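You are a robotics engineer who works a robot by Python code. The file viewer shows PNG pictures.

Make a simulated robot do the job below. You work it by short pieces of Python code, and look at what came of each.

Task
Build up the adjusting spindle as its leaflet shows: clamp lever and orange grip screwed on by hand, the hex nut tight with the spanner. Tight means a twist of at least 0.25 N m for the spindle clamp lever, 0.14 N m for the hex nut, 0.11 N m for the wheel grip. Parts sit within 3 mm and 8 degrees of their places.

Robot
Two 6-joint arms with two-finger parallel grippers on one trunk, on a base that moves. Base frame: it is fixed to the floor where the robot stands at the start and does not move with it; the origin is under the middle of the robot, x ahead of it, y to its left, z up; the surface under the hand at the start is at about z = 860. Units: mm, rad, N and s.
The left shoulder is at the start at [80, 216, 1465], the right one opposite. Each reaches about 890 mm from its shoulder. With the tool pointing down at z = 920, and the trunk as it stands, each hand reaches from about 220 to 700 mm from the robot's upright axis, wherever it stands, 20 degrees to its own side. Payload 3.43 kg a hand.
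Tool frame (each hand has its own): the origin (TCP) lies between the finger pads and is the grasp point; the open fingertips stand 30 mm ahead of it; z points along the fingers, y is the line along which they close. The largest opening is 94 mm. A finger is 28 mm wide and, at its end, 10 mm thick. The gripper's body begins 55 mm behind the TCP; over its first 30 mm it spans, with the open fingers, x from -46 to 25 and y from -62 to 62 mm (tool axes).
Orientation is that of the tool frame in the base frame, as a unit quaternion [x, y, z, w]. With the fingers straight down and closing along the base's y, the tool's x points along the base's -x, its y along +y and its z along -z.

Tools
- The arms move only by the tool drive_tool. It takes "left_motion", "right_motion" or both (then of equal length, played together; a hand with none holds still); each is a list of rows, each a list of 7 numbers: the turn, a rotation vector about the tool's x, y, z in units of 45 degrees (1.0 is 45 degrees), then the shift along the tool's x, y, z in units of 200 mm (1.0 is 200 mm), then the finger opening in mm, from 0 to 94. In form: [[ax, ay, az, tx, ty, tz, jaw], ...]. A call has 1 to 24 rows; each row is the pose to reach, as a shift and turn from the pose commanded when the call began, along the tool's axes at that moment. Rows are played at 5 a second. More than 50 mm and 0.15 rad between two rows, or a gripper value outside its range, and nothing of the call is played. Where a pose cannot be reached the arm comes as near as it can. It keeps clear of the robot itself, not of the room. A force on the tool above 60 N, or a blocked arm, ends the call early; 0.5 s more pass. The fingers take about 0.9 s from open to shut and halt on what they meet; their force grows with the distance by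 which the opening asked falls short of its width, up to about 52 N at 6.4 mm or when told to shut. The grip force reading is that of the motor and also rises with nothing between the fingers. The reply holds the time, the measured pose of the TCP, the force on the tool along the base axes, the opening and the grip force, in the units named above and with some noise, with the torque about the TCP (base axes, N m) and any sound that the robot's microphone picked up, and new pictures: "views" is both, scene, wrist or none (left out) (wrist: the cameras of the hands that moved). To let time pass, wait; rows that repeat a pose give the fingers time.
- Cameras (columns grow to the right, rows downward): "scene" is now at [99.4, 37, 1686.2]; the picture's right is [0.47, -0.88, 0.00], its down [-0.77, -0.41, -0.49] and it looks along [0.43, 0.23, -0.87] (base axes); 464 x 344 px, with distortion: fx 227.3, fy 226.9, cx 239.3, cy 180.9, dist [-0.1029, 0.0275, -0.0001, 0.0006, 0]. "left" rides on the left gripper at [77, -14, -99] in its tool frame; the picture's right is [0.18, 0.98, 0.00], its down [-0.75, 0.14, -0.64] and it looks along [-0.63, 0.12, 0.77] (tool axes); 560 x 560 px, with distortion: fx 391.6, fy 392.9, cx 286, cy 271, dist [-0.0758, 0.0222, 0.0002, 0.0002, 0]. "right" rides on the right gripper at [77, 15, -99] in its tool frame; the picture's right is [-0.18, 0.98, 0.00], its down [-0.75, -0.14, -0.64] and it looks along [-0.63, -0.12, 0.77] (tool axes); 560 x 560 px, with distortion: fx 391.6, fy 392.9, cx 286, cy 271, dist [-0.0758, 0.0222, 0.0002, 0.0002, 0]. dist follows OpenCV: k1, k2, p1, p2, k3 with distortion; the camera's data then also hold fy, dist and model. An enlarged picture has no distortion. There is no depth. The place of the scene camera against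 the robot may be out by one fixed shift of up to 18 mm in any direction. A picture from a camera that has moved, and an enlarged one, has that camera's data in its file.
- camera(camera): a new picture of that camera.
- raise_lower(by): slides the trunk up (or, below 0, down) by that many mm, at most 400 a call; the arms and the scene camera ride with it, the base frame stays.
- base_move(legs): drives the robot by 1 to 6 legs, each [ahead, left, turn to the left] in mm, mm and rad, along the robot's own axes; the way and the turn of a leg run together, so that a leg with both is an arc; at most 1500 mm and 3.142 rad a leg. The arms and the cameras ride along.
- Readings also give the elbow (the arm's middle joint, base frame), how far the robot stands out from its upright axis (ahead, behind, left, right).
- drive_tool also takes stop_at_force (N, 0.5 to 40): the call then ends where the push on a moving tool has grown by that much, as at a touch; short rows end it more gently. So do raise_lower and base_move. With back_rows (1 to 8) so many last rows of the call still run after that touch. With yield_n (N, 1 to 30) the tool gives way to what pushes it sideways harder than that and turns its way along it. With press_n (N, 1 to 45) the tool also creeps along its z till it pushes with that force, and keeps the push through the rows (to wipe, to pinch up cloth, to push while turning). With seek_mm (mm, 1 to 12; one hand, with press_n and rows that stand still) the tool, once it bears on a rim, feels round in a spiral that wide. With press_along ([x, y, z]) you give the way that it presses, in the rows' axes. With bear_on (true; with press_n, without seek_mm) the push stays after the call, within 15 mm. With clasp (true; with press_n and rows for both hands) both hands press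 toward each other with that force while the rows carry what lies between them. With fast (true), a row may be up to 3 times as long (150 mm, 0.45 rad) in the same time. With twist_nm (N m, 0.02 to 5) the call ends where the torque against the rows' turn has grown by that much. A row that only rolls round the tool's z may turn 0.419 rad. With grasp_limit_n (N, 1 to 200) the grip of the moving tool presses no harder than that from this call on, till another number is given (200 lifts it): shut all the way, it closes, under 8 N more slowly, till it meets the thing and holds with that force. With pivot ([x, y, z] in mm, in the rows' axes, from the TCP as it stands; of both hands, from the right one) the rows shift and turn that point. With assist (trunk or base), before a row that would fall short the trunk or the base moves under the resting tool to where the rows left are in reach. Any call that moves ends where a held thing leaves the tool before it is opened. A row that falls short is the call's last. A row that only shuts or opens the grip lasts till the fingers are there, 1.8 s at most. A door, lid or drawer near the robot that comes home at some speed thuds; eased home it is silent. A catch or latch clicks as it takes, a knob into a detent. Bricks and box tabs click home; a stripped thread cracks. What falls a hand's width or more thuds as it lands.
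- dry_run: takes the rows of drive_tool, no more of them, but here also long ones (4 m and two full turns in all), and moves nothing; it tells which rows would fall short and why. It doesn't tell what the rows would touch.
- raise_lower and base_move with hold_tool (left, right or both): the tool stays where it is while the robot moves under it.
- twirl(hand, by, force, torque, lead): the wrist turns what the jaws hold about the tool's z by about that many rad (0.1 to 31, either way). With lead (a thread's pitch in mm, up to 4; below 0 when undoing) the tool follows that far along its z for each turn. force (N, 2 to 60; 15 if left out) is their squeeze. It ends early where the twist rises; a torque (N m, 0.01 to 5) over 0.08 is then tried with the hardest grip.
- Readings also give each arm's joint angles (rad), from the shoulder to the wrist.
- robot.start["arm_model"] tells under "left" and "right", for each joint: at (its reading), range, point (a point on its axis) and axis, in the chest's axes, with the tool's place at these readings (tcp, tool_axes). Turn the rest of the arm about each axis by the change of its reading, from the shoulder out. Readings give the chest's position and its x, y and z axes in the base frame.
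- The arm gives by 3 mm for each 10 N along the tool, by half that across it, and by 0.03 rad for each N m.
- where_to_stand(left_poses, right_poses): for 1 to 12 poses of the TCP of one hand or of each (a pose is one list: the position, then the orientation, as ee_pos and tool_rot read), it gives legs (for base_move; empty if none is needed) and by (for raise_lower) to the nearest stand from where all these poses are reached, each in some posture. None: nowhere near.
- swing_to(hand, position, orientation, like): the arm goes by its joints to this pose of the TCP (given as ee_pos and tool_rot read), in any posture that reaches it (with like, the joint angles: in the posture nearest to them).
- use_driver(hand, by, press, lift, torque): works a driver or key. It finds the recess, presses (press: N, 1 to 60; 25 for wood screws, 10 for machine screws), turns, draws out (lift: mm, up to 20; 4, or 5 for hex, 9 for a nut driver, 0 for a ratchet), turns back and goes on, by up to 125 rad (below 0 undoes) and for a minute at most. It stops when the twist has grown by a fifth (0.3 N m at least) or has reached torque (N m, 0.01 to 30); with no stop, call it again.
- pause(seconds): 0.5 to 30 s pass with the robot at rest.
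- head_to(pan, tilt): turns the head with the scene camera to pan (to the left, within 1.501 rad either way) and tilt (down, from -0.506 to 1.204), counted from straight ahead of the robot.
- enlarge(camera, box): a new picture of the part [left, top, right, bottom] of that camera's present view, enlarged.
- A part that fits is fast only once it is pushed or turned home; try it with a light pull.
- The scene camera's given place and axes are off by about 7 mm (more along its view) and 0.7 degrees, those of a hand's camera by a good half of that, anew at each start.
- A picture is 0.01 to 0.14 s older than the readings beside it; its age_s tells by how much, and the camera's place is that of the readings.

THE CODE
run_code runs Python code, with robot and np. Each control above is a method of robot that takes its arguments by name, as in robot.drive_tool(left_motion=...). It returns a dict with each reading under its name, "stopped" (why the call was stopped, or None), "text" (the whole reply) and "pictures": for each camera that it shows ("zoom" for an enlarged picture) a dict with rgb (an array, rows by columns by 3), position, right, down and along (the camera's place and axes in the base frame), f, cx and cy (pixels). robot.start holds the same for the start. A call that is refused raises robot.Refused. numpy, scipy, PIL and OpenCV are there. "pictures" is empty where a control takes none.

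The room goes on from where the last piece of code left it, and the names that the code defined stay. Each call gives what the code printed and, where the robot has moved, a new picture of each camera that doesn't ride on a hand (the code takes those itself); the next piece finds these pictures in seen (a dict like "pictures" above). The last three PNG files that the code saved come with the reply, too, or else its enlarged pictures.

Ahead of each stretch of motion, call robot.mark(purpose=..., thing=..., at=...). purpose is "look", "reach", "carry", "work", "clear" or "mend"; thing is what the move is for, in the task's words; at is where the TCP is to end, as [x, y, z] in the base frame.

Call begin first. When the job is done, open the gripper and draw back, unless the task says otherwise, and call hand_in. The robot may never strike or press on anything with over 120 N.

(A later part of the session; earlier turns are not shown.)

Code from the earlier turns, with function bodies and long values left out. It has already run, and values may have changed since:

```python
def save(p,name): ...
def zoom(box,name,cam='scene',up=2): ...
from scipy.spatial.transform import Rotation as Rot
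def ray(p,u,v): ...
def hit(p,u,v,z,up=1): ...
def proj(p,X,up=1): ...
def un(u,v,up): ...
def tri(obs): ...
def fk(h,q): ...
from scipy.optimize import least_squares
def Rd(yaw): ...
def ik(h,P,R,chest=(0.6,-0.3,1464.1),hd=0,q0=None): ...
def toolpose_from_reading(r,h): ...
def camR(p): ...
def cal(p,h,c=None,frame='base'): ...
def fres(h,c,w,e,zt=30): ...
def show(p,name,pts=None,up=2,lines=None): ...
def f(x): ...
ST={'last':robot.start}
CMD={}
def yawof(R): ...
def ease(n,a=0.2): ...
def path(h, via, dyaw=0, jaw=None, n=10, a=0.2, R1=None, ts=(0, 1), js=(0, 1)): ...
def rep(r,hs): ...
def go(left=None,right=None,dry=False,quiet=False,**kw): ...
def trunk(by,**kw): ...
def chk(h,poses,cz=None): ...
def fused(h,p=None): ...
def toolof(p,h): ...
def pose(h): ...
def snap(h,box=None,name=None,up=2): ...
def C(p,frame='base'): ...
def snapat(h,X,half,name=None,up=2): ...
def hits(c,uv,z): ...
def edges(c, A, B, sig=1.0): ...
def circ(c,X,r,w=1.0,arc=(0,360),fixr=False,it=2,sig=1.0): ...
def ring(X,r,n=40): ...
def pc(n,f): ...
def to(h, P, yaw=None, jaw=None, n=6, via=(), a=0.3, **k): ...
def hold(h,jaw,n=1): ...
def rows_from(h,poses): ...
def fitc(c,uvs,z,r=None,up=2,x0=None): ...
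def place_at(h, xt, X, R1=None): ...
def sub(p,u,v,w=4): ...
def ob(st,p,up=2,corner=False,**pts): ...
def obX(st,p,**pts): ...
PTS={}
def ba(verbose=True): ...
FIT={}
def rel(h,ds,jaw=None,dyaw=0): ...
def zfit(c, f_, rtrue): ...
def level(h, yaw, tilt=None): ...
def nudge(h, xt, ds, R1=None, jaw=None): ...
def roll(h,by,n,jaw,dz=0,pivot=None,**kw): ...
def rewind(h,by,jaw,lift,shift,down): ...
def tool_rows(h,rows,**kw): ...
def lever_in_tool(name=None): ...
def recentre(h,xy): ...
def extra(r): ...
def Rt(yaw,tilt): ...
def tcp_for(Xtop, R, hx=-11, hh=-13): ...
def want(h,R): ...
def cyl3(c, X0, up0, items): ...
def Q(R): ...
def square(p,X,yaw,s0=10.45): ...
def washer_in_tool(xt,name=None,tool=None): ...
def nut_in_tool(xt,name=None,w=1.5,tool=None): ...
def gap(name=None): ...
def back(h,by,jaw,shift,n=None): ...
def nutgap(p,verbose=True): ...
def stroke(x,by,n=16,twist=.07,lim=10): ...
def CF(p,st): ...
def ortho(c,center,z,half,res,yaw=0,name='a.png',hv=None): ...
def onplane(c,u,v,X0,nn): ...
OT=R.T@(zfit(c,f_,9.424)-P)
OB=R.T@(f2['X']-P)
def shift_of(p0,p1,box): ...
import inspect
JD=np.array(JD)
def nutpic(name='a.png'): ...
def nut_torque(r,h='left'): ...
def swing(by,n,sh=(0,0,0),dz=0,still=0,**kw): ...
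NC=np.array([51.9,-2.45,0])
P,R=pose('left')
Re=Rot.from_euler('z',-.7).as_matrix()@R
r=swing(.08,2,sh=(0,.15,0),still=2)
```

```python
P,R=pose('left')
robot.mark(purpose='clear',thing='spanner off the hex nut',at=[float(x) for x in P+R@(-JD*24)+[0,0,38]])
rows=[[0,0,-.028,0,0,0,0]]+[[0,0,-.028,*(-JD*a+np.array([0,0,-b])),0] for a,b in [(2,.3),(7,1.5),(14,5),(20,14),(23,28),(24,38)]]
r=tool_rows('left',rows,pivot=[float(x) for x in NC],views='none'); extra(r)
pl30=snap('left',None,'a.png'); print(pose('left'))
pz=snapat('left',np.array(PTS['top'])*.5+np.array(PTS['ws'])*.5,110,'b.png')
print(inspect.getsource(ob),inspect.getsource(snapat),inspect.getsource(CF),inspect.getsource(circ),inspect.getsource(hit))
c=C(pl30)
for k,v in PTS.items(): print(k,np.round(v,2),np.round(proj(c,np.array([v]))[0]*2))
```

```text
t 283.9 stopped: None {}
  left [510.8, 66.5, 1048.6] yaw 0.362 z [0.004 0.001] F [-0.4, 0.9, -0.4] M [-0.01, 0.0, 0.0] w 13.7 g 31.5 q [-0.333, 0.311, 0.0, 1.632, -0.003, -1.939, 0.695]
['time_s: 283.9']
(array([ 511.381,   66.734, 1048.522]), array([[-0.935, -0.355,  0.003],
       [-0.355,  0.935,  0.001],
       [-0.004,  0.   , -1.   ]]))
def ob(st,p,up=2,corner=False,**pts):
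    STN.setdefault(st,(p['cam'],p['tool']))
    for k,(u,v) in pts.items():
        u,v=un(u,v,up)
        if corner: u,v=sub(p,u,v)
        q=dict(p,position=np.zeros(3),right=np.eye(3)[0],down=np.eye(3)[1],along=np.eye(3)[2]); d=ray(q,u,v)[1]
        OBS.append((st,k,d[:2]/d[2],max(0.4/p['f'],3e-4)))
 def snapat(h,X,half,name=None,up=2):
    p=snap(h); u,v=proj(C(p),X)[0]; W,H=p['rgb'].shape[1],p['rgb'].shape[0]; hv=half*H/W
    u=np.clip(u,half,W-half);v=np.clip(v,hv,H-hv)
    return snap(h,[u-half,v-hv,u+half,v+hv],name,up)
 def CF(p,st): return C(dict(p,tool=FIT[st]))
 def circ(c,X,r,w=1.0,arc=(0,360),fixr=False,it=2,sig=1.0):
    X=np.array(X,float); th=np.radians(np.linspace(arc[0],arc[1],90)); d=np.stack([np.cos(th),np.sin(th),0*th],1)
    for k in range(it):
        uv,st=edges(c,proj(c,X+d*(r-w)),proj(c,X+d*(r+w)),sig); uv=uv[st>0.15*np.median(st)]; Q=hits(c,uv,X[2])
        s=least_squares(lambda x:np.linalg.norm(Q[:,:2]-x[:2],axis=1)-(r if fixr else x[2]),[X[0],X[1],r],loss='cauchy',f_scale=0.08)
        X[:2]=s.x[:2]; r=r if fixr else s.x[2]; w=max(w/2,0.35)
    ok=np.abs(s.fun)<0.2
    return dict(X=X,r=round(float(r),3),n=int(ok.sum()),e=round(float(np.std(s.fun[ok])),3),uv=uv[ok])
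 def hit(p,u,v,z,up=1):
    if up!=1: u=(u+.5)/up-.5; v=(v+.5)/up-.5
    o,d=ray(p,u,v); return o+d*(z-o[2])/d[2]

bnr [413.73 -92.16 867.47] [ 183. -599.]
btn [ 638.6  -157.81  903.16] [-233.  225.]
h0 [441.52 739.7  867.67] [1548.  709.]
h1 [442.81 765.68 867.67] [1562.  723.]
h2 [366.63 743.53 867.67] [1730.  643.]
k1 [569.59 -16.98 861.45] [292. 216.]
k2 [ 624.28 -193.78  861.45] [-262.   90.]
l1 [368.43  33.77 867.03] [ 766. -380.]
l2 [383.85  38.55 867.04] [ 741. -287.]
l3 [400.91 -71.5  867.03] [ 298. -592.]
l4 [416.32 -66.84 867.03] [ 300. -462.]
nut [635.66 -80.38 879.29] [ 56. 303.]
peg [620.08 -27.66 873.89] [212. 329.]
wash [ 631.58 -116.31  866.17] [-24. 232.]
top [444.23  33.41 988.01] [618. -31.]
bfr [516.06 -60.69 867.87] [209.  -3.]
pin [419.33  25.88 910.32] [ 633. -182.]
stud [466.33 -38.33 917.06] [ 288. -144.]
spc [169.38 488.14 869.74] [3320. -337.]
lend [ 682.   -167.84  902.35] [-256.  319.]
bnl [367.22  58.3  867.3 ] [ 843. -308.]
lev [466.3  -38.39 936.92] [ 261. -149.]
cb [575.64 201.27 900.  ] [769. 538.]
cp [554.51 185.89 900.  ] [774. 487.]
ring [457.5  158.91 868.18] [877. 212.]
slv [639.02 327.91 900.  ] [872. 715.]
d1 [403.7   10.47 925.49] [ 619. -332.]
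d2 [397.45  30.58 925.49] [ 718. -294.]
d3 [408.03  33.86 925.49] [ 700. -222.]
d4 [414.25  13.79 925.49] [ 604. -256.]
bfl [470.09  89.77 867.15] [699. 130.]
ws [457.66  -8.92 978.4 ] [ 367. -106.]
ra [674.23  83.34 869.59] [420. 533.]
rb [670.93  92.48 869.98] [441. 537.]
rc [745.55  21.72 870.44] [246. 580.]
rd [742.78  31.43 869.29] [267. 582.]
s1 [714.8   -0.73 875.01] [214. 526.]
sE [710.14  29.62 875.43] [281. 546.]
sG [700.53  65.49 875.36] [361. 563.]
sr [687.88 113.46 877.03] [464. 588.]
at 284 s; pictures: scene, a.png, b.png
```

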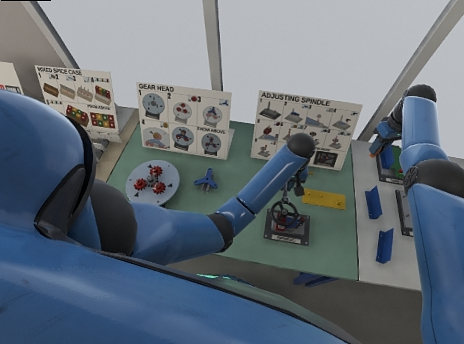

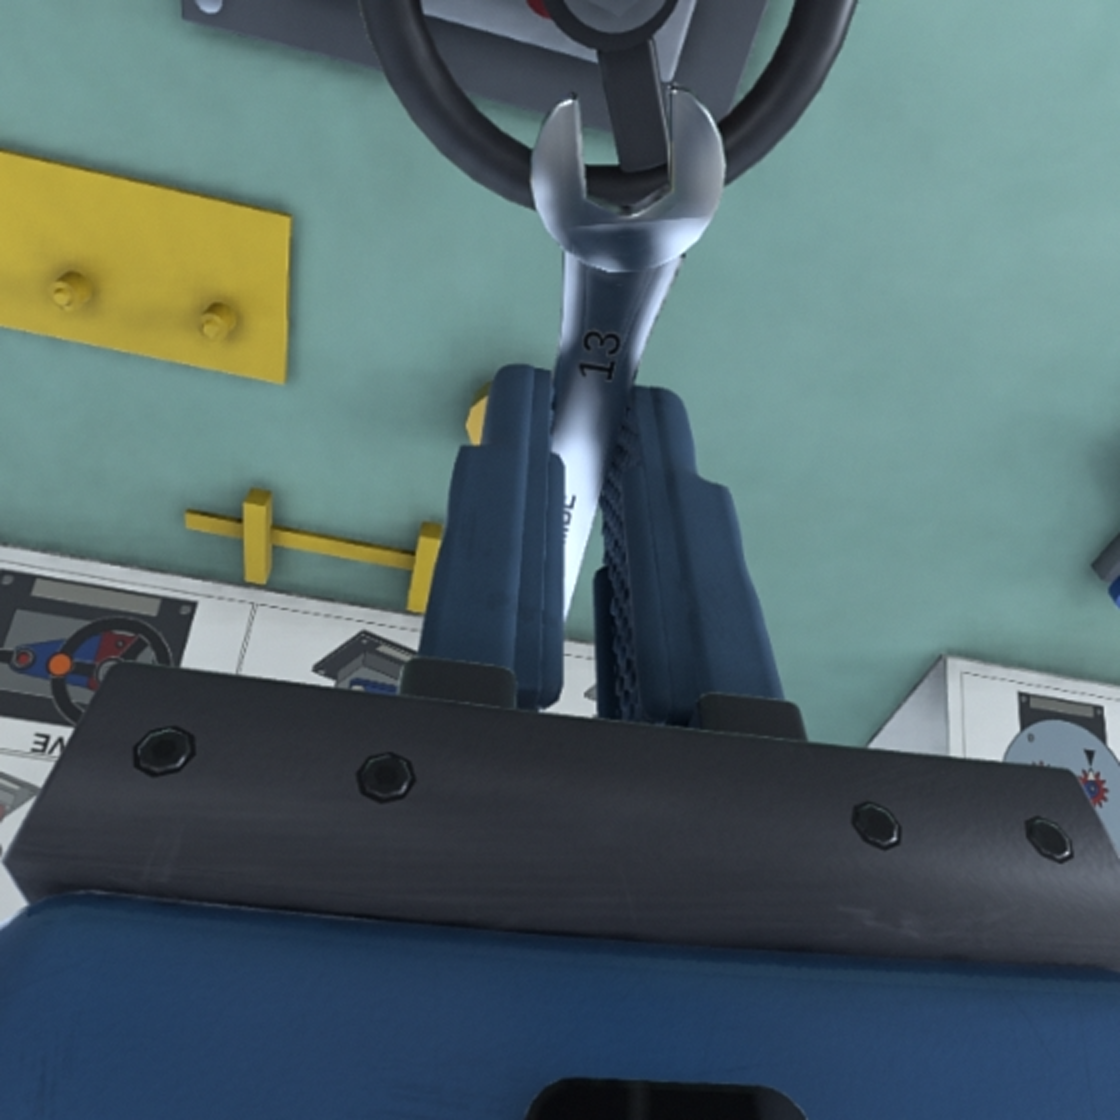

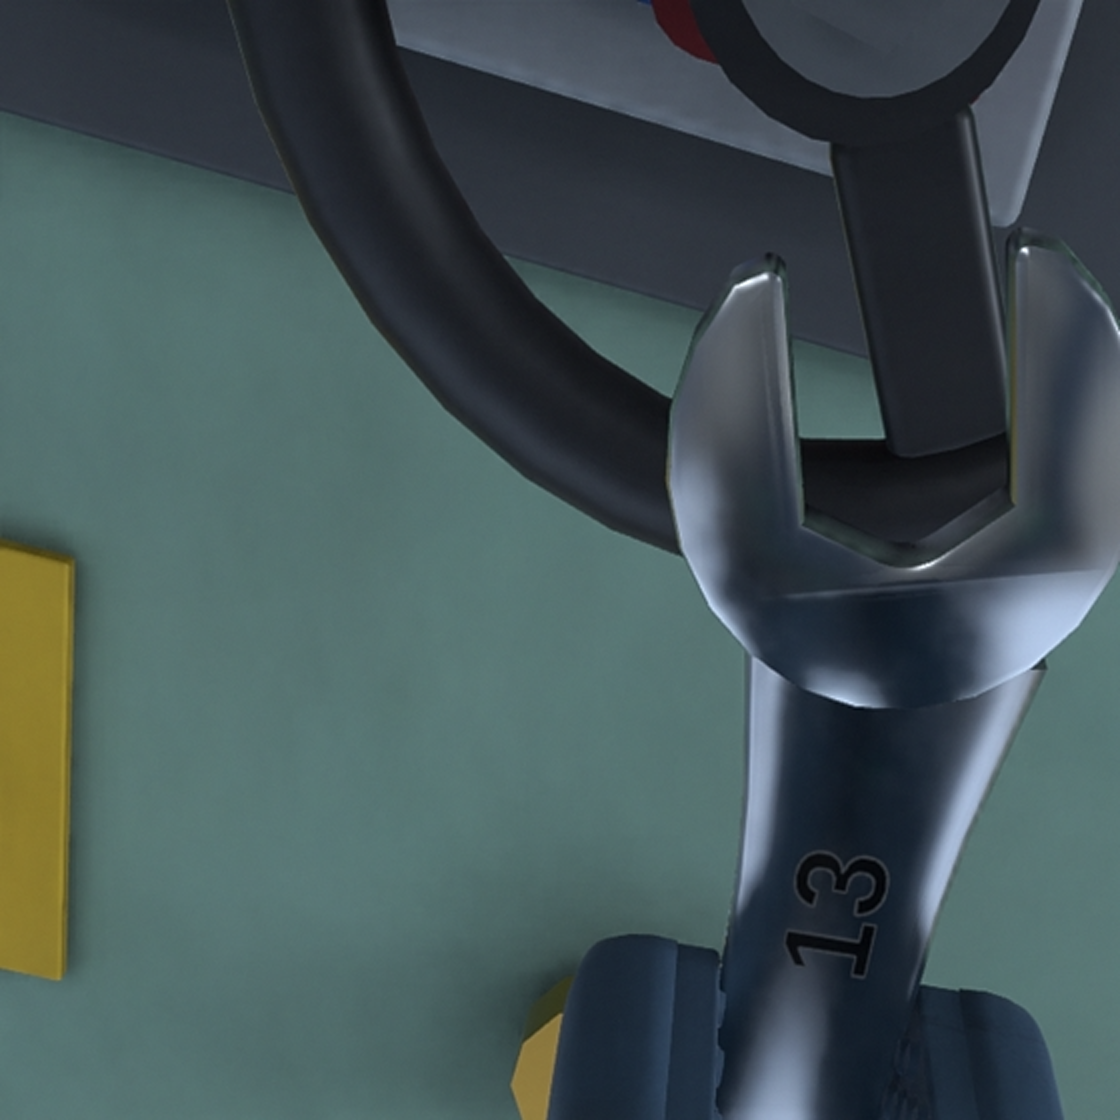

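```python
WS=np.array(PTS['ws']); YG=3.36
Pt=np.r_[WS[:2],1047]-Rd(YG)@np.array([8,-11,0])
n=22
L=path('left',[[590,232,1080]],dyaw=1.816-yawof(CMD['left'][1]),n=14,a=.3); L+= [L[-1]]*(n-14)
off=CMD['right'][0]-pose('right')[0]
Rr=path('right',[np.array([600,-110,1100]),Pt+off],dyaw=YG-yawof(pose('right')[1]),n=n,a=.15)
print(Pt,off,pose('right'))
r=go(left=L,right=Rr,dry=True)
try: print(chk('right',Rr,ST['last']['chest position'][2]))
except Exception as e: print(e)
```

```text
[ 452.238  -21.391 1047.   ] [-1.19   2.045  0.725] (array([ 742.7  , -166.042, 1143.288]), array([[-0.766, -0.643,  0.004],
       [-0.643,  0.766,  0.   ],
       [-0.003, -0.002, -1.   ]]))
every row is in reach
right max err 0.0 min margin 0.013 q end [-0.485  0.211  0.     1.768  0.005 -1.975 -2.876]
None
at 284 s; pictures: scene
```

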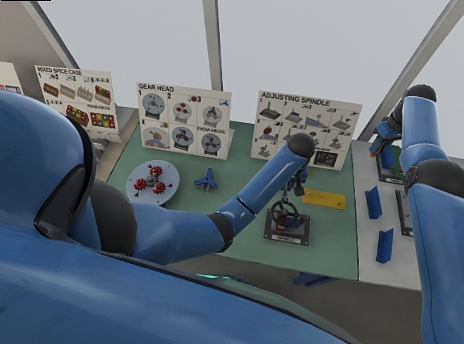

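```python
YG=3.33
Rr=path('right',[np.array([600,-110,1096]),Pt],dyaw=YG-yawof(CMD['right'][1]),n=n,a=.15,R1=Rd(YG))
robot.mark(purpose='carry',thing='orange wheel grip',at=[float(WS[0]),float(WS[1]),1030.])
r=go(left=L,right=Rr,views='none',fast=True); extra(r)
pr10=snap('right',None,'a.png'); print(pose('right'))
pz=snapat('right',WS,70,'b.png')
c=C(pr10)
for k in ['l1','l2','l3','l4','bnl','bnr','bfl','bfr','lev','top','ws','d1','d2','d3','d4','k1']: print(k,np.round(proj(c,np.array([PTS[k]]))[0]*2))
```

```text
t 288.6 stopped: None {}
  left [589.5, 234.6, 1079.9] yaw 1.815 z [ 0.002 -0.001] F [0.0, -0.2, -1.7] M [-0.01, 0.01, 0.01] w 13.6 g 31.3 q [0.037, 0.48, 0.0, 1.468, 0.002, -1.948, 1.78]
  right [452.8, -22.2, 1045.8] yaw -2.955 z [0.004 0.002] F [0.1, 0.9, -1.3] M [-0.03, -0.01, 0.02] w 20.4 g 30.6 q [-0.475, 0.213, 0.0, 1.763, 0.003, -1.97, -2.85]
['time_s: 288.6']
(array([ 453.792,  -22.726, 1046.232]), array([[ 0.983,  0.184,  0.004],
       [ 0.184, -0.983,  0.003],
       [ 0.004, -0.003, -1.   ]]))
l1 [441. 400.]
l2 [425. 365.]
l3 [716. 323.]
l4 [708. 283.]
bnl [380. 403.]
bnr [777. 291.]
bfl [237. 125.]
bfr [721. -54.]
lev [651. 195.]
top [330. 372.]
ws [525. 293.]
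d1 [478. 394.]
d2 [416. 412.]
d3 [401. 382.]
d4 [465. 363.]
k1 [ 566. -314.]
at 289 s; pictures: scene, a.png, b.png
```

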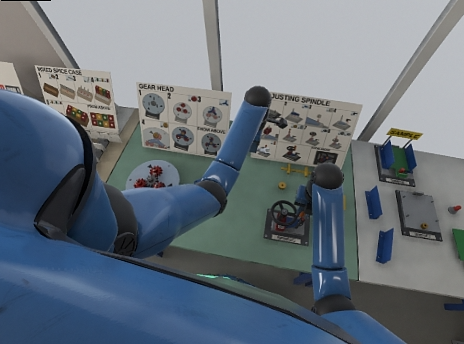

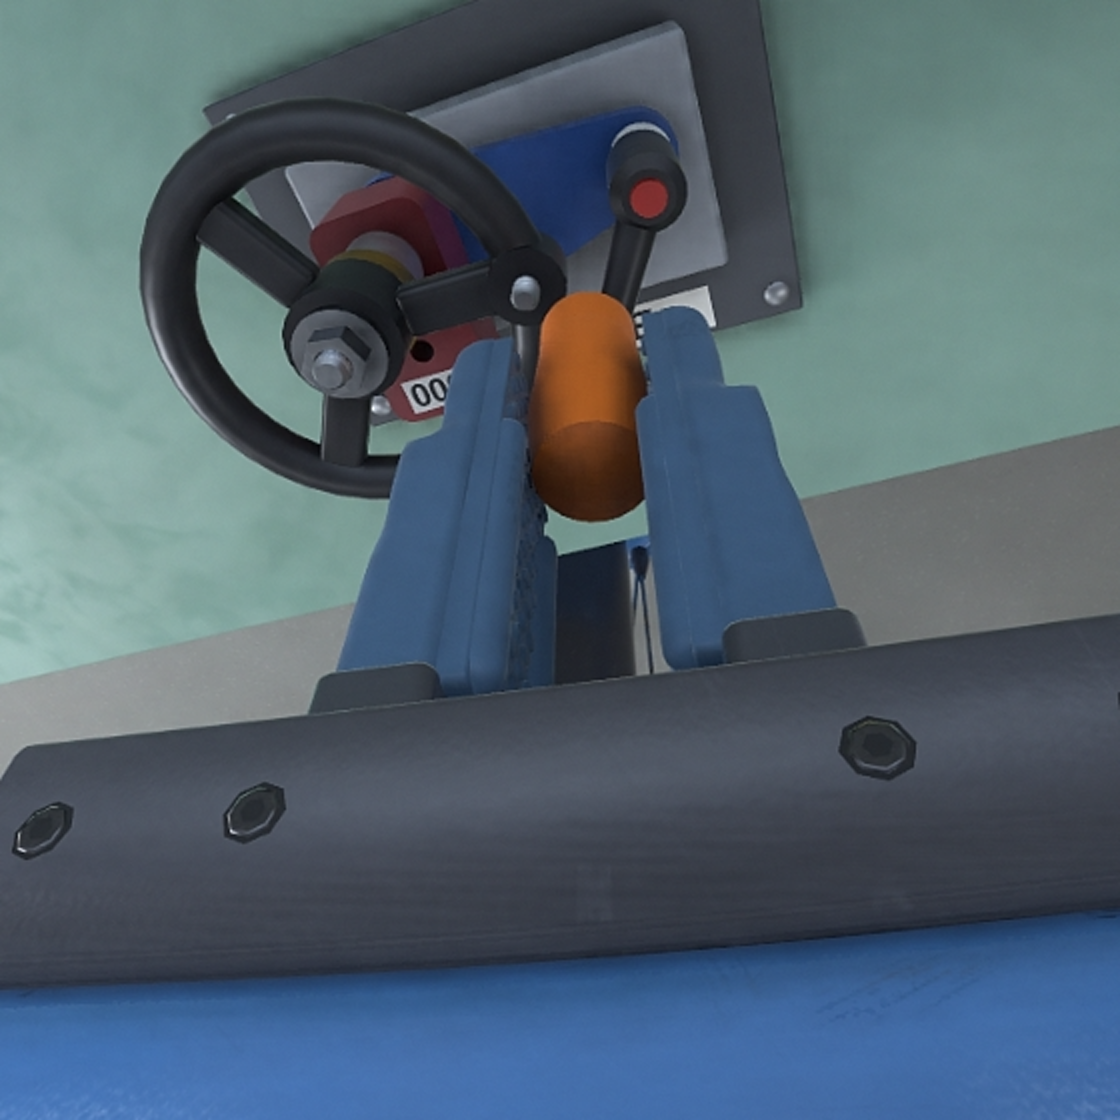

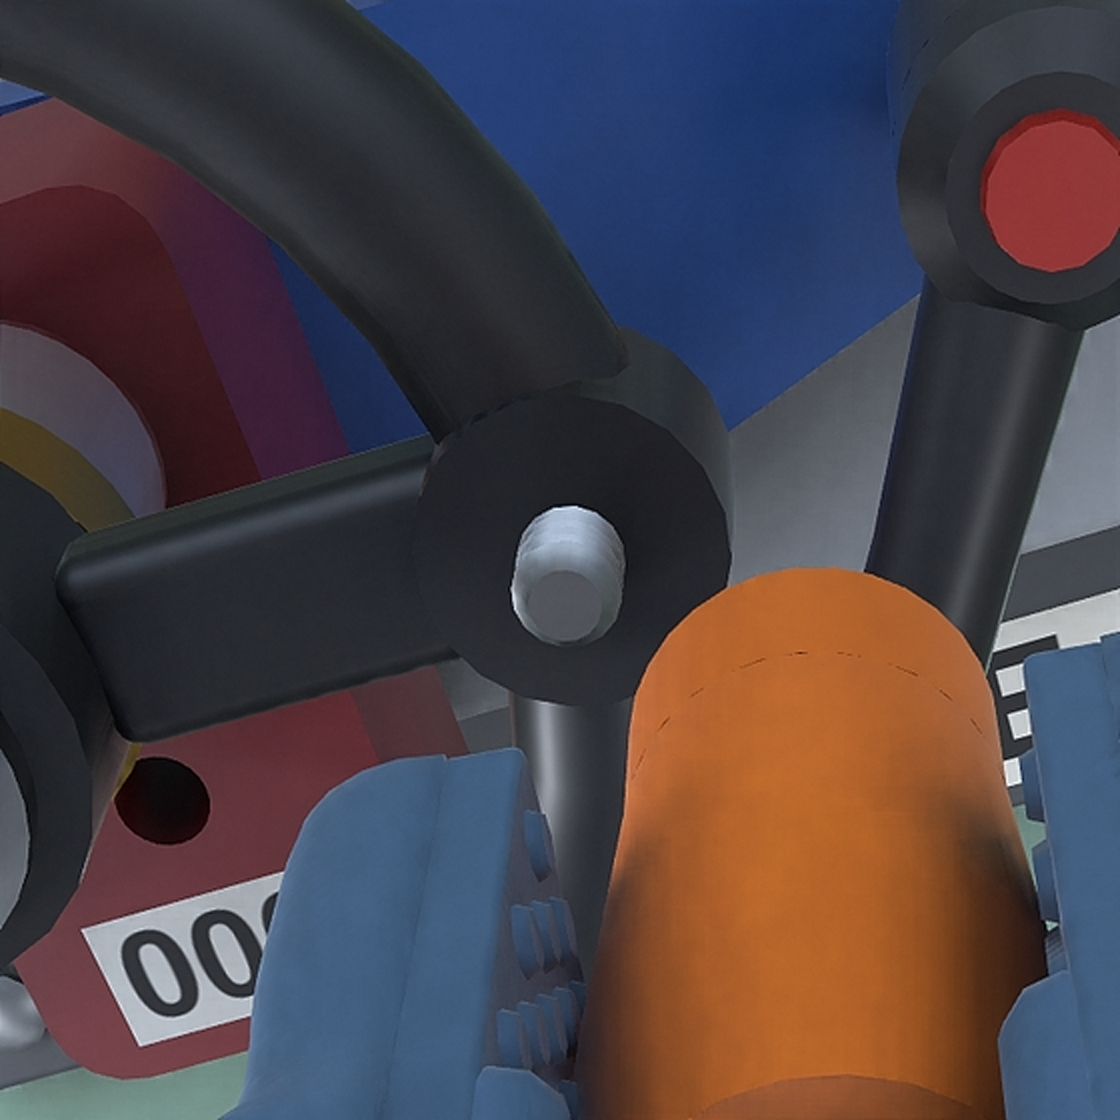

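```python
pa=snapat('right',np.array(PTS['top'])+[0,-8,-6],45,'a.png')
pb=snap('right',[300,70,410,180],'b.png')
pg=snap('right',[230,135,360,265],'c.png')
print(OT,OB)
```

```text
[0.677 0.053 5.058] [ 0.621 -0.236 53.059]
at 289 s; pictures: a.png, b.png, c.png
```

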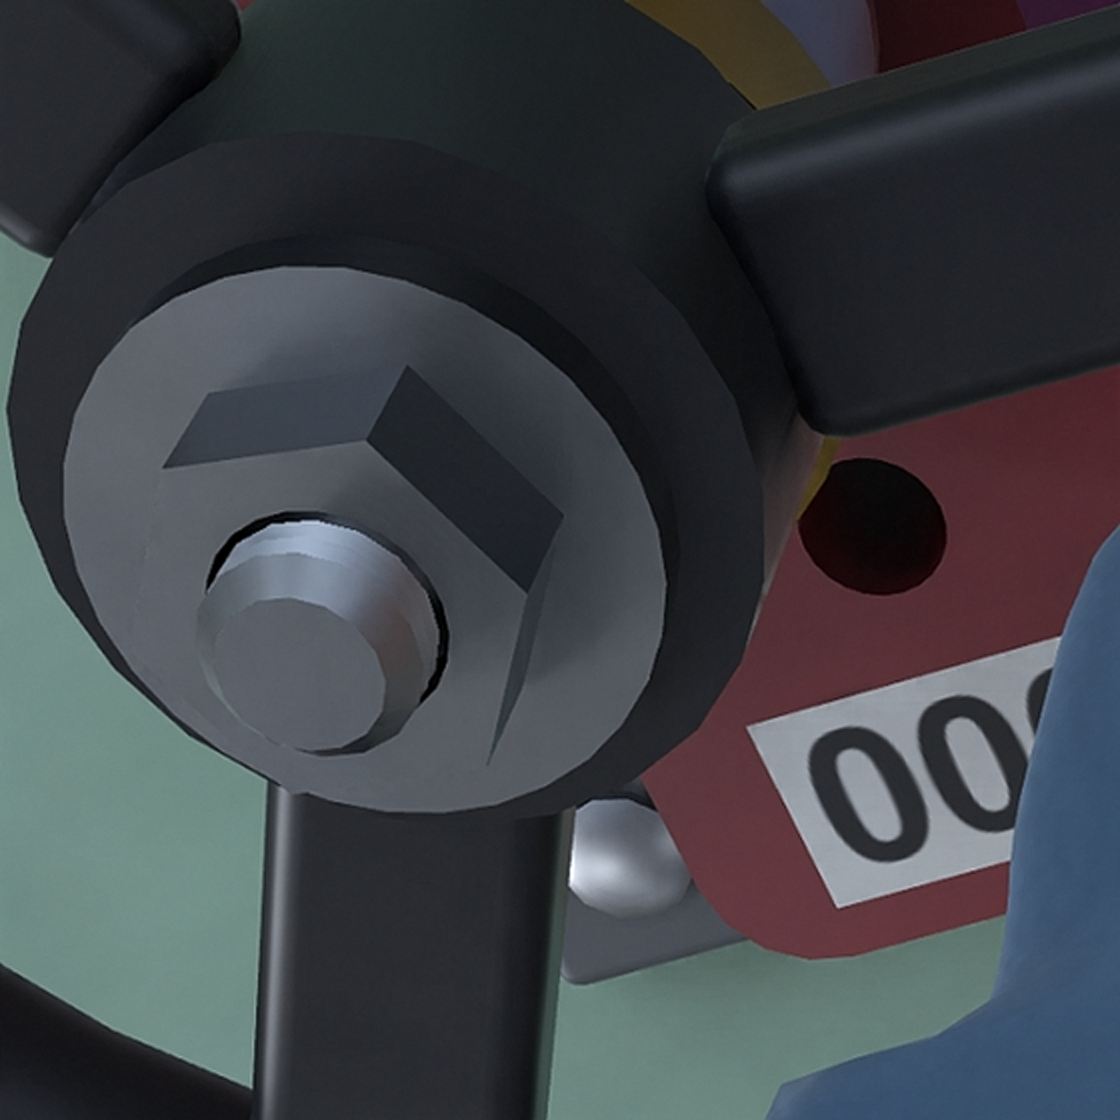

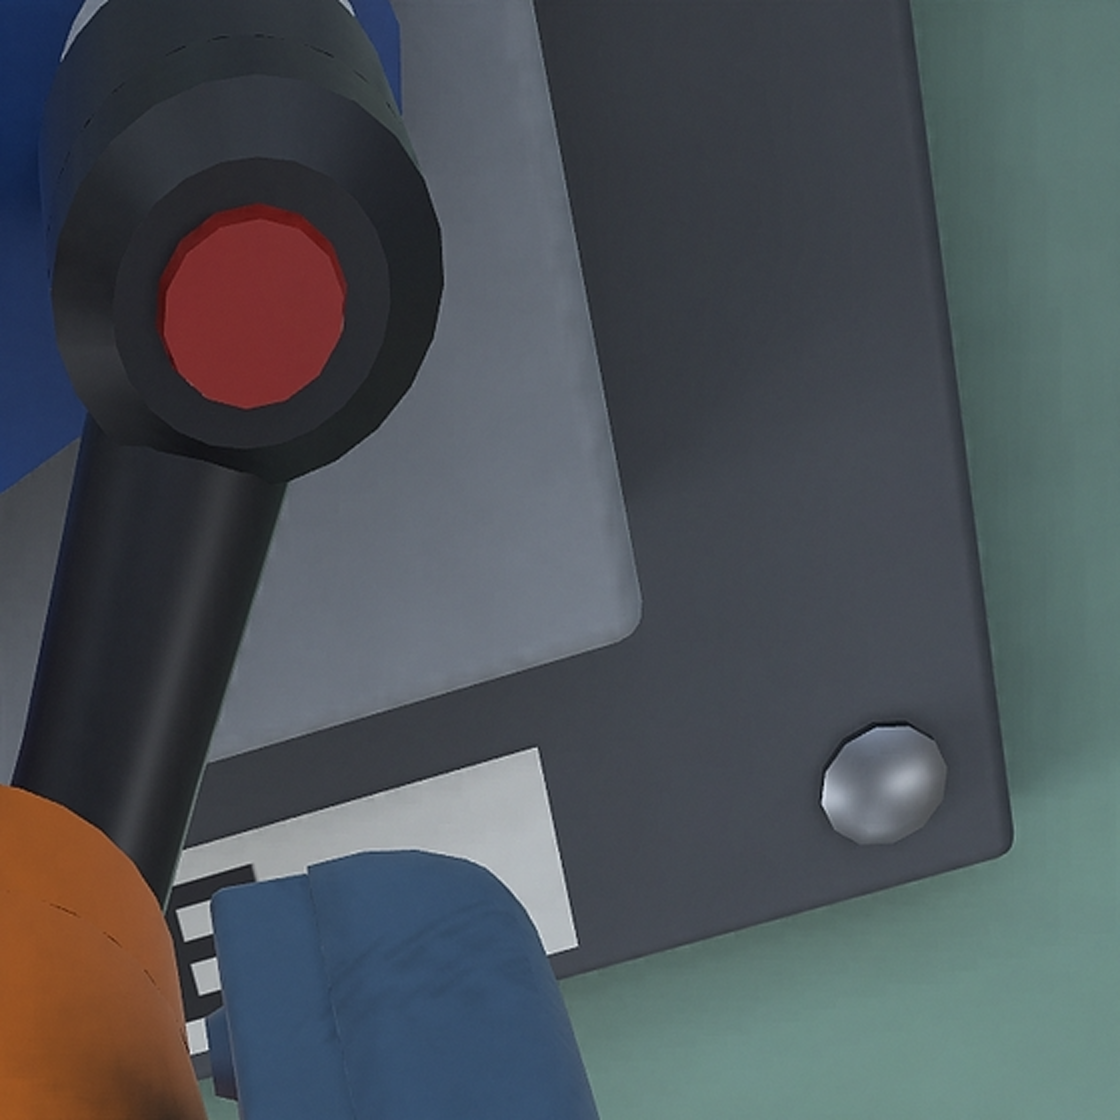

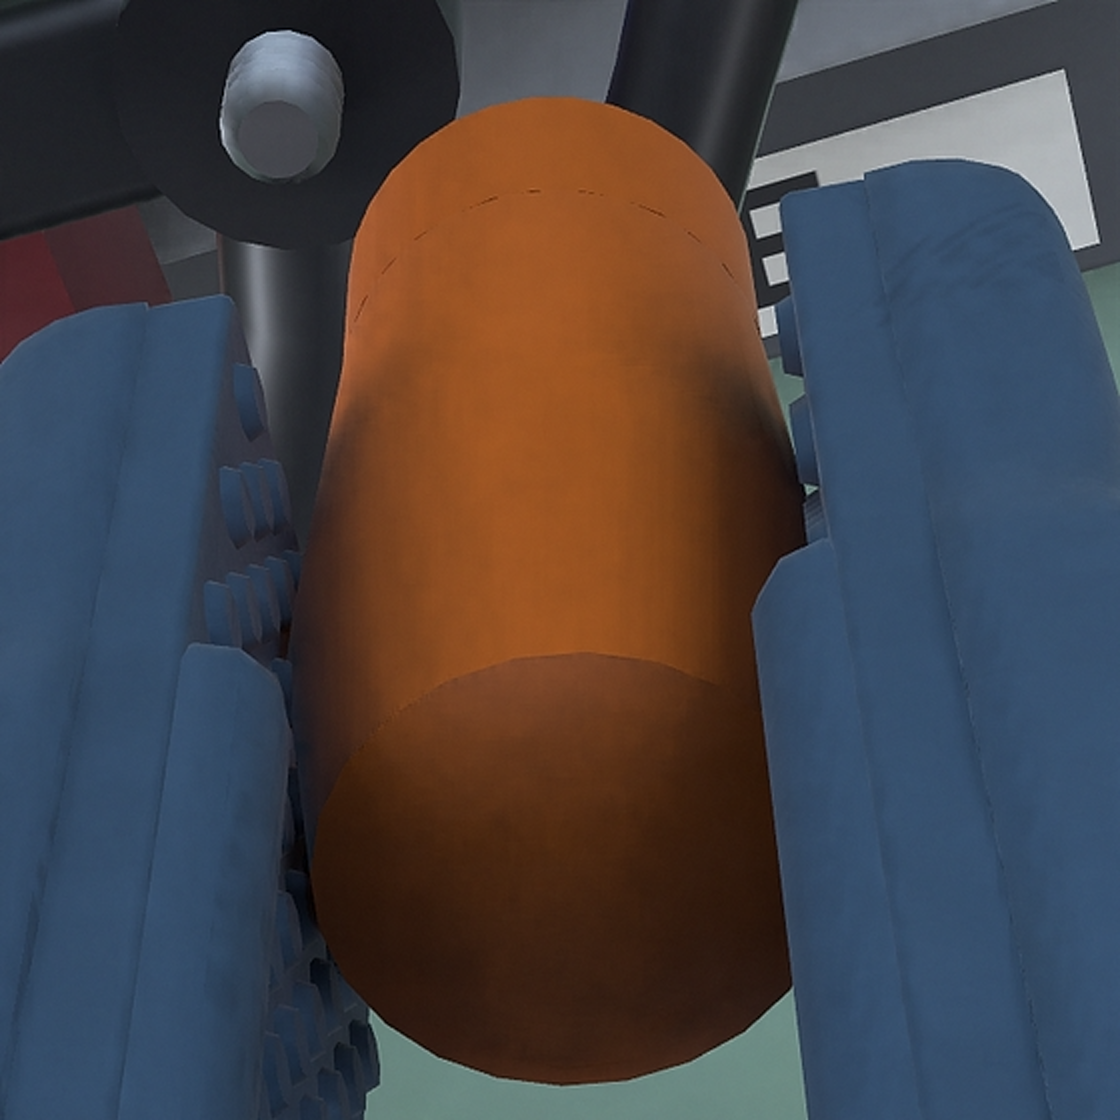

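```python
ob('r10',pa,top=(300,675)); ob('r10',pa,corner=True,d3=(747,727),d2=(838,908))
ob('r10',pb,lev=(254,313),bnr=(884,785)); ob('r10',pb,corner=True,l4=(537,747),l3=(578,945))
ba(['top','lev','ws'])
c=CF(pg,'r10'); print('ws',hit(c,277,138,PTS['ws'][2],2), hit(CF(pz,'r10'),565,604,PTS['ws'][2],2))
print(FIT['r10'],pose('right')[0],CMD['right'])
Pf,Rf=FIT['r10']
# grip foot and top
yw=np.degrees(yawof(Rf)+np.pi)
f=circ(c,Pf+Rf@OB,9.45,w=.8,arc=(yw-70,yw+50),fixr=True); print('foot',Rf.T@(f['X']-Pf),f['n'],f['e'])
f=circ(c,Pf+Rf@OT,9.45,w=.6,arc=(yw+110,yw+230),fixr=True); print('top',Rf.T@(f['X']-Pf),f['n'],f['e'])
# boss
cz=CF(pz,'r10')
for z in (970,971,972,973,974):
    Q=np.array([hit(cz,u,v,z,2) for u,v in [(730,560),(720,497),(692,446),(650,411),(600,395),(440,443),(418,500),(455,655),(500,688),(580,706),(630,697)]])
    s=least_squares(lambda x:np.linalg.norm(Q[:,:2]-x[:2],axis=1)-x[2],[457,-9,8]); print(z,s.x,np.std(s.fun))
ca=CF(pa,'r10')
print([hit(ca,u,v,984.2,2) for u,v in [(163,468),(366,440),(528,595),(487,765)]],[hit(ca,u,v,977.8,2) for u,v in [(209,393),(407,365),(561,516)]])
```

```text
cost 309.5291349320038 308
[ 4.933 -2.883 -0.956 -4.9   -1.881 -2.265 -7.433 -4.383  5.429  2.687 -1.989  2.239 13.734  0.758] 
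 [0.21  0.127 0.257 0.63  0.915 0.619 0.215 0.154 0.243 0.84  1.105 0.702 0.042 0.094]
[('r5', 'l1', array([-2.5, -1.4]))]
lev [466.18  -38.334 937.091] [0.122 0.119 0.217]
top [444.084  33.478 988.209] [0.138 0.126 0.203]
ws [457.573  -8.927 978.522] [0.162 0.227 0.318]
ws [456.727  -8.984 978.522] [456.747  -9.035 978.522]
(array([ 454.454,  -23.057, 1045.877]), array([[ 0.983,  0.185,  0.003],
       [ 0.185, -0.983,  0.004],
       [ 0.004, -0.003, -1.   ]])) [ 453.792  -22.726 1046.232] (array([ 452.238,  -21.391, 1047.   ]), array([[ 0.982,  0.187, -0.   ],
       [ 0.187, -0.982, -0.   ],
       [-0.   ,  0.   , -1.   ]]))
foot [ 0.619 -0.169 53.059] 89 0.019
top [0.673 0.047 5.058] 90 0.026
970 [456.205  -8.84    9.23 ] 0.10827315318986772
971 [456.605  -8.91    9.176] 0.10763543849218667
972 [457.005  -8.98    9.122] 0.10699772379450469
973 [457.405  -9.049   9.067] 0.10636000909682872
974 [457.805  -9.119   9.013] 0.10572229439914985
[array([450.043,  38.114, 984.2  ]), array([451.107,  30.71 , 984.2  ]), array([445.149,  26.028, 984.2  ]), array([438.282,  28.737, 984.2  ])] [array([449.928,  38.198, 977.8  ]), array([451.011,  30.764, 977.8  ]), array([445.101,  26.168, 977.8  ])]
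at 289 s; pictures: none, as the robot has not moved
```

```python
WS=np.array([456.74,-9.0,978.5]); OB=np.array([.62,-.17,53.06])
foot=Pf+Rf@OB; d=WS+[0,0,2.5]-foot; print(foot,d)
R1=Rd(YG)@Rf.T@CMD['right'][1]
ds=[d*np.array([a,a,b]) for a,b in [(.2,.08),(.6,.3),(.9,.6),(1,.88),(1,1)]]
r=go(right=nudge('right',OB,ds,R1=R1),views='none'); extra(r)
pa=snapat('right',np.array(PTS['top'])+[0,-8,-6],55,'a.png')
pb=snap('right',[270,70,420,220],'b.png')
print(pose('right'))
```

```text
[455.203 -22.576 992.821] [  1.537  13.576 -11.821]
t 290.0 stopped: None {}
  right [454.8, -10.5, 1034.1] yaw -2.957 z [0.002 0.004] F [0.3, -0.6, 0.0] M [0.01, 0.0, 0.0] w 20.4 g 30.8 q [-0.501, 0.223, 0.0, 1.709, 0.003, -1.929, -2.824]
['time_s: 290.0']
(array([ 454.898,   -9.609, 1034.913]), array([[ 0.983,  0.183,  0.002],
       [ 0.183, -0.983,  0.004],
       [ 0.002, -0.004, -1.   ]]))
at 290 s; pictures: scene, a.png, b.png
```

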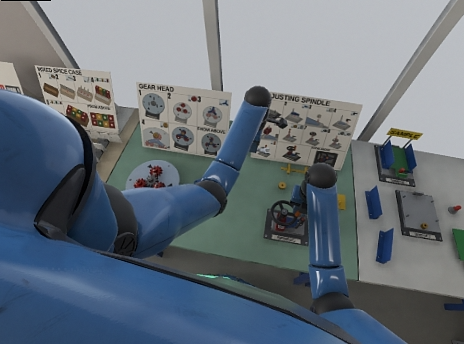

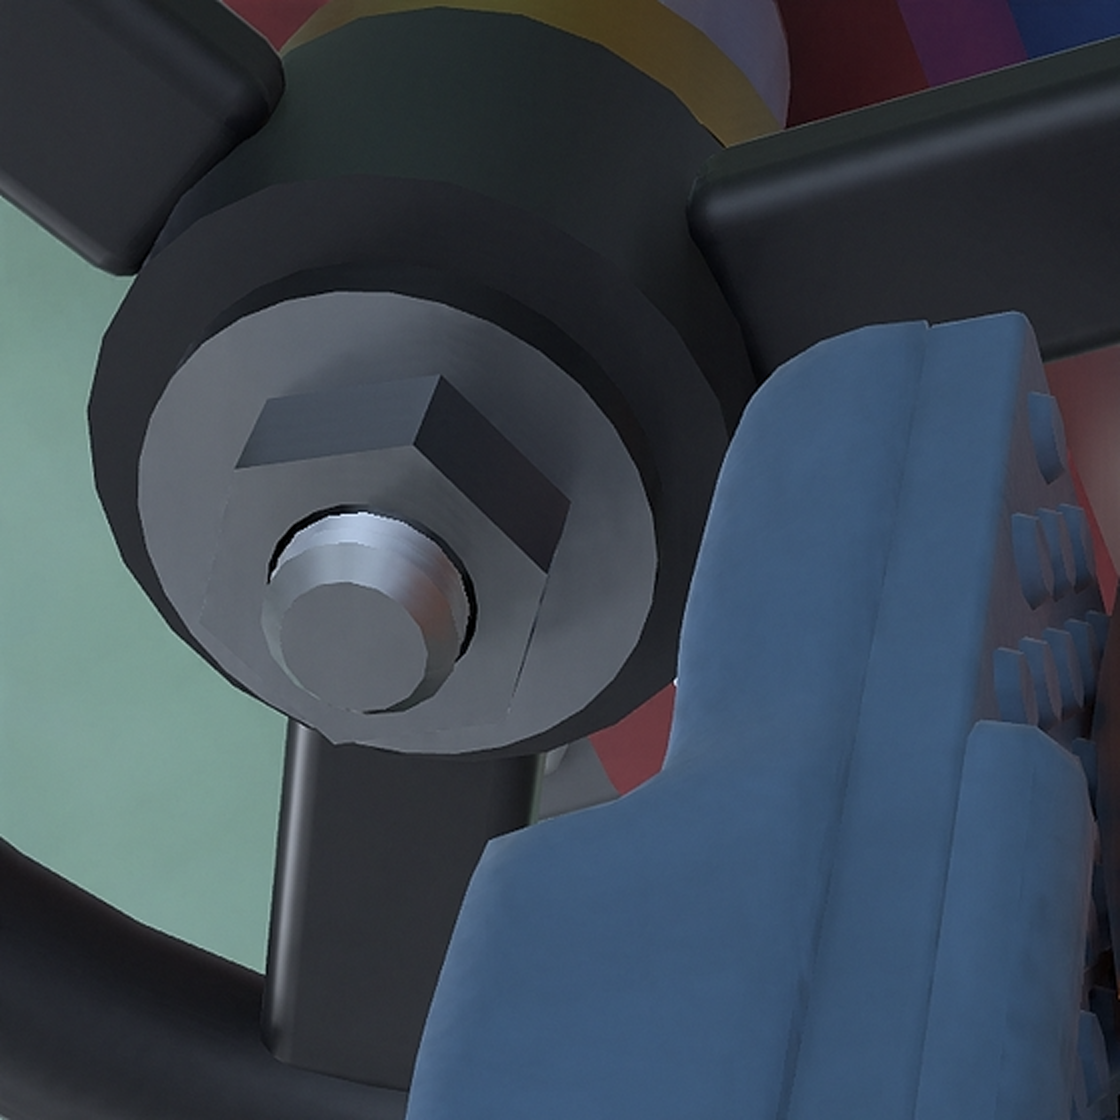

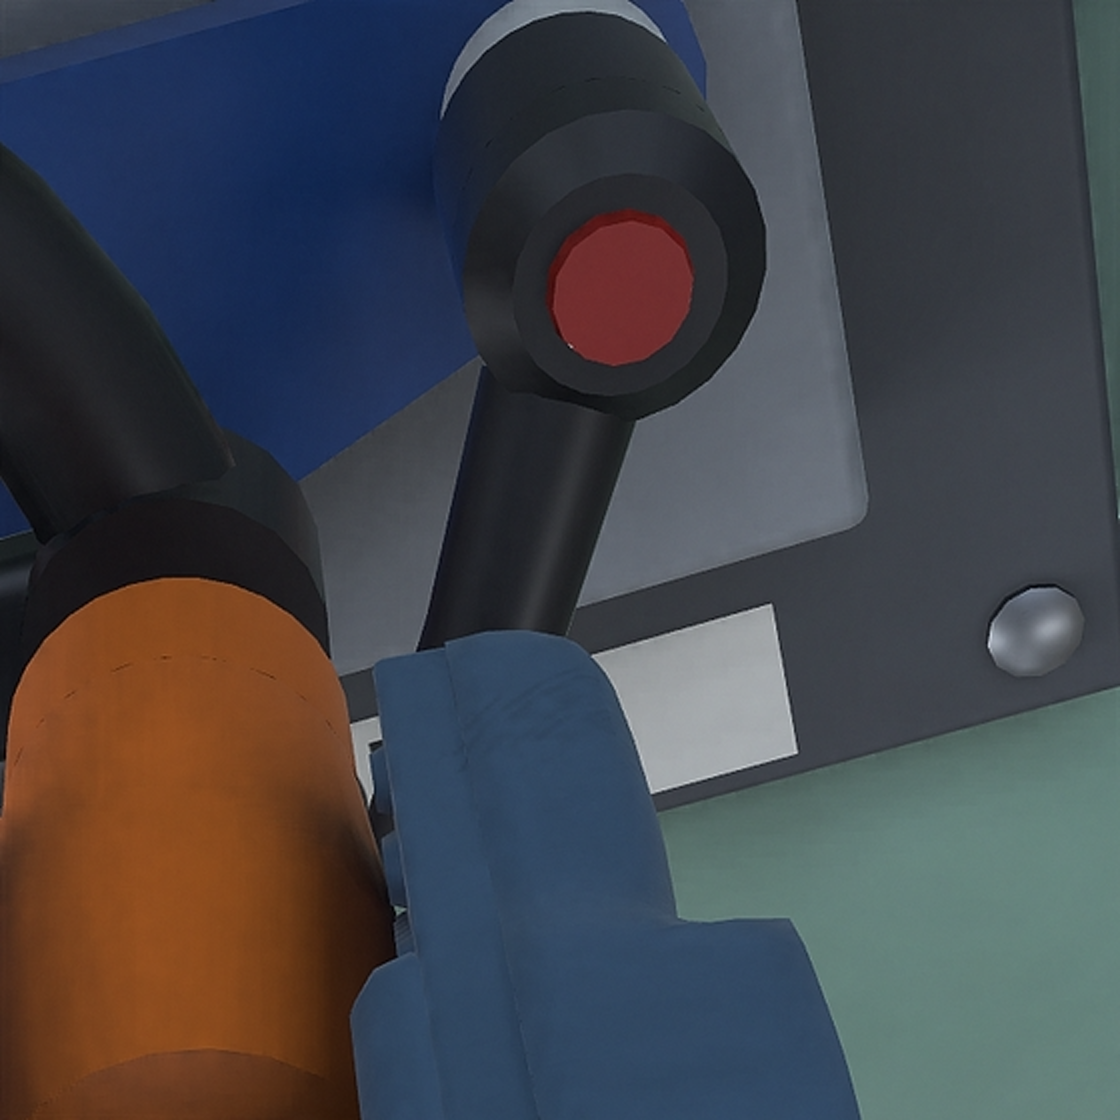

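```python
ob('r11',pa,top=(354,646))
ob('r11',pb,lev=(623,294),bnr=(1036,631)); ob('r11',pb,corner=True,l4=(772,604),l3=(798,753))
ba(['top','lev'])
WS=hit(CF(pg,'r10'),277,138,978.5,2)
Pf,Rf=FIT['r11']; foot=Pf+Rf@OB; print(WS,foot,Pf,Rf[:,2],CMD['right'])
```

```text
cost 314.56200152431245 318
[ 4.981 -2.876 -1.002 -4.832 -1.99  -2.227 -7.409 -4.351  5.385  2.865 -1.977  2.28  13.74   0.776] 
 [0.207 0.125 0.251 0.624 0.907 0.616 0.21  0.147 0.237 0.797 1.063 0.686 0.042 0.092]
[]
lev [466.136 -38.318 937.165] [0.114 0.114 0.207]
top [444.074  33.498 988.236] [0.129 0.121 0.192]
[456.676  -8.961 978.5  ] [455.823  -9.218 981.785] [ 455.154   -9.775 1034.842] [ 0.002  0.005 -1.   ] (array([ 453.947,   -7.616, 1035.181]), array([[ 0.982,  0.19 , -0.003],
       [ 0.19 , -0.982, -0.004],
       [-0.004,  0.003, -1.   ]]))
at 290 s; pictures: none, as the robot has not moved
```

```python
d=WS-foot
ds=[[d[0],d[1],-z] for z in (1,2,3,4,5,6,7,8,9,10)]
r=go(right=nudge('right',OB,ds),stop_at_force=3,views='none'); extra(r)
pa=snapat('right',np.array(PTS['top'])+[0,-8,-6],55,'a.png')
pb=snap('right',[270,70,420,220],'b.png')
P,R=pose('right'); print(P,P+R@OB)
```

```text
t 291.8 stopped: stopped in row 7 (right hand): the force on the tool changed by as much as was asked; the commanded pose now lies on the row's line, as far along as the tool got {}
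  right [455.4, -8.9, 1029.1] yaw -2.957 z [0.002 0.002] F [-0.6, -0.3, -1.4] M [-0.06, 0.07, 0.01] w 20.4 g 30.8 q [-0.501, 0.225, 0.0, 1.693, 0.003, -1.915, -2.824]
['time_s: 291.8', "stopped in row 7 (right hand): the force on the tool changed by as much as was asked; the commanded pose now lies on the row's line, as far along as the tool got"]
[ 455.711   -8.942 1029.523] [456.344  -8.509 976.464]
at 292 s; pictures: scene, a.png, b.png
```

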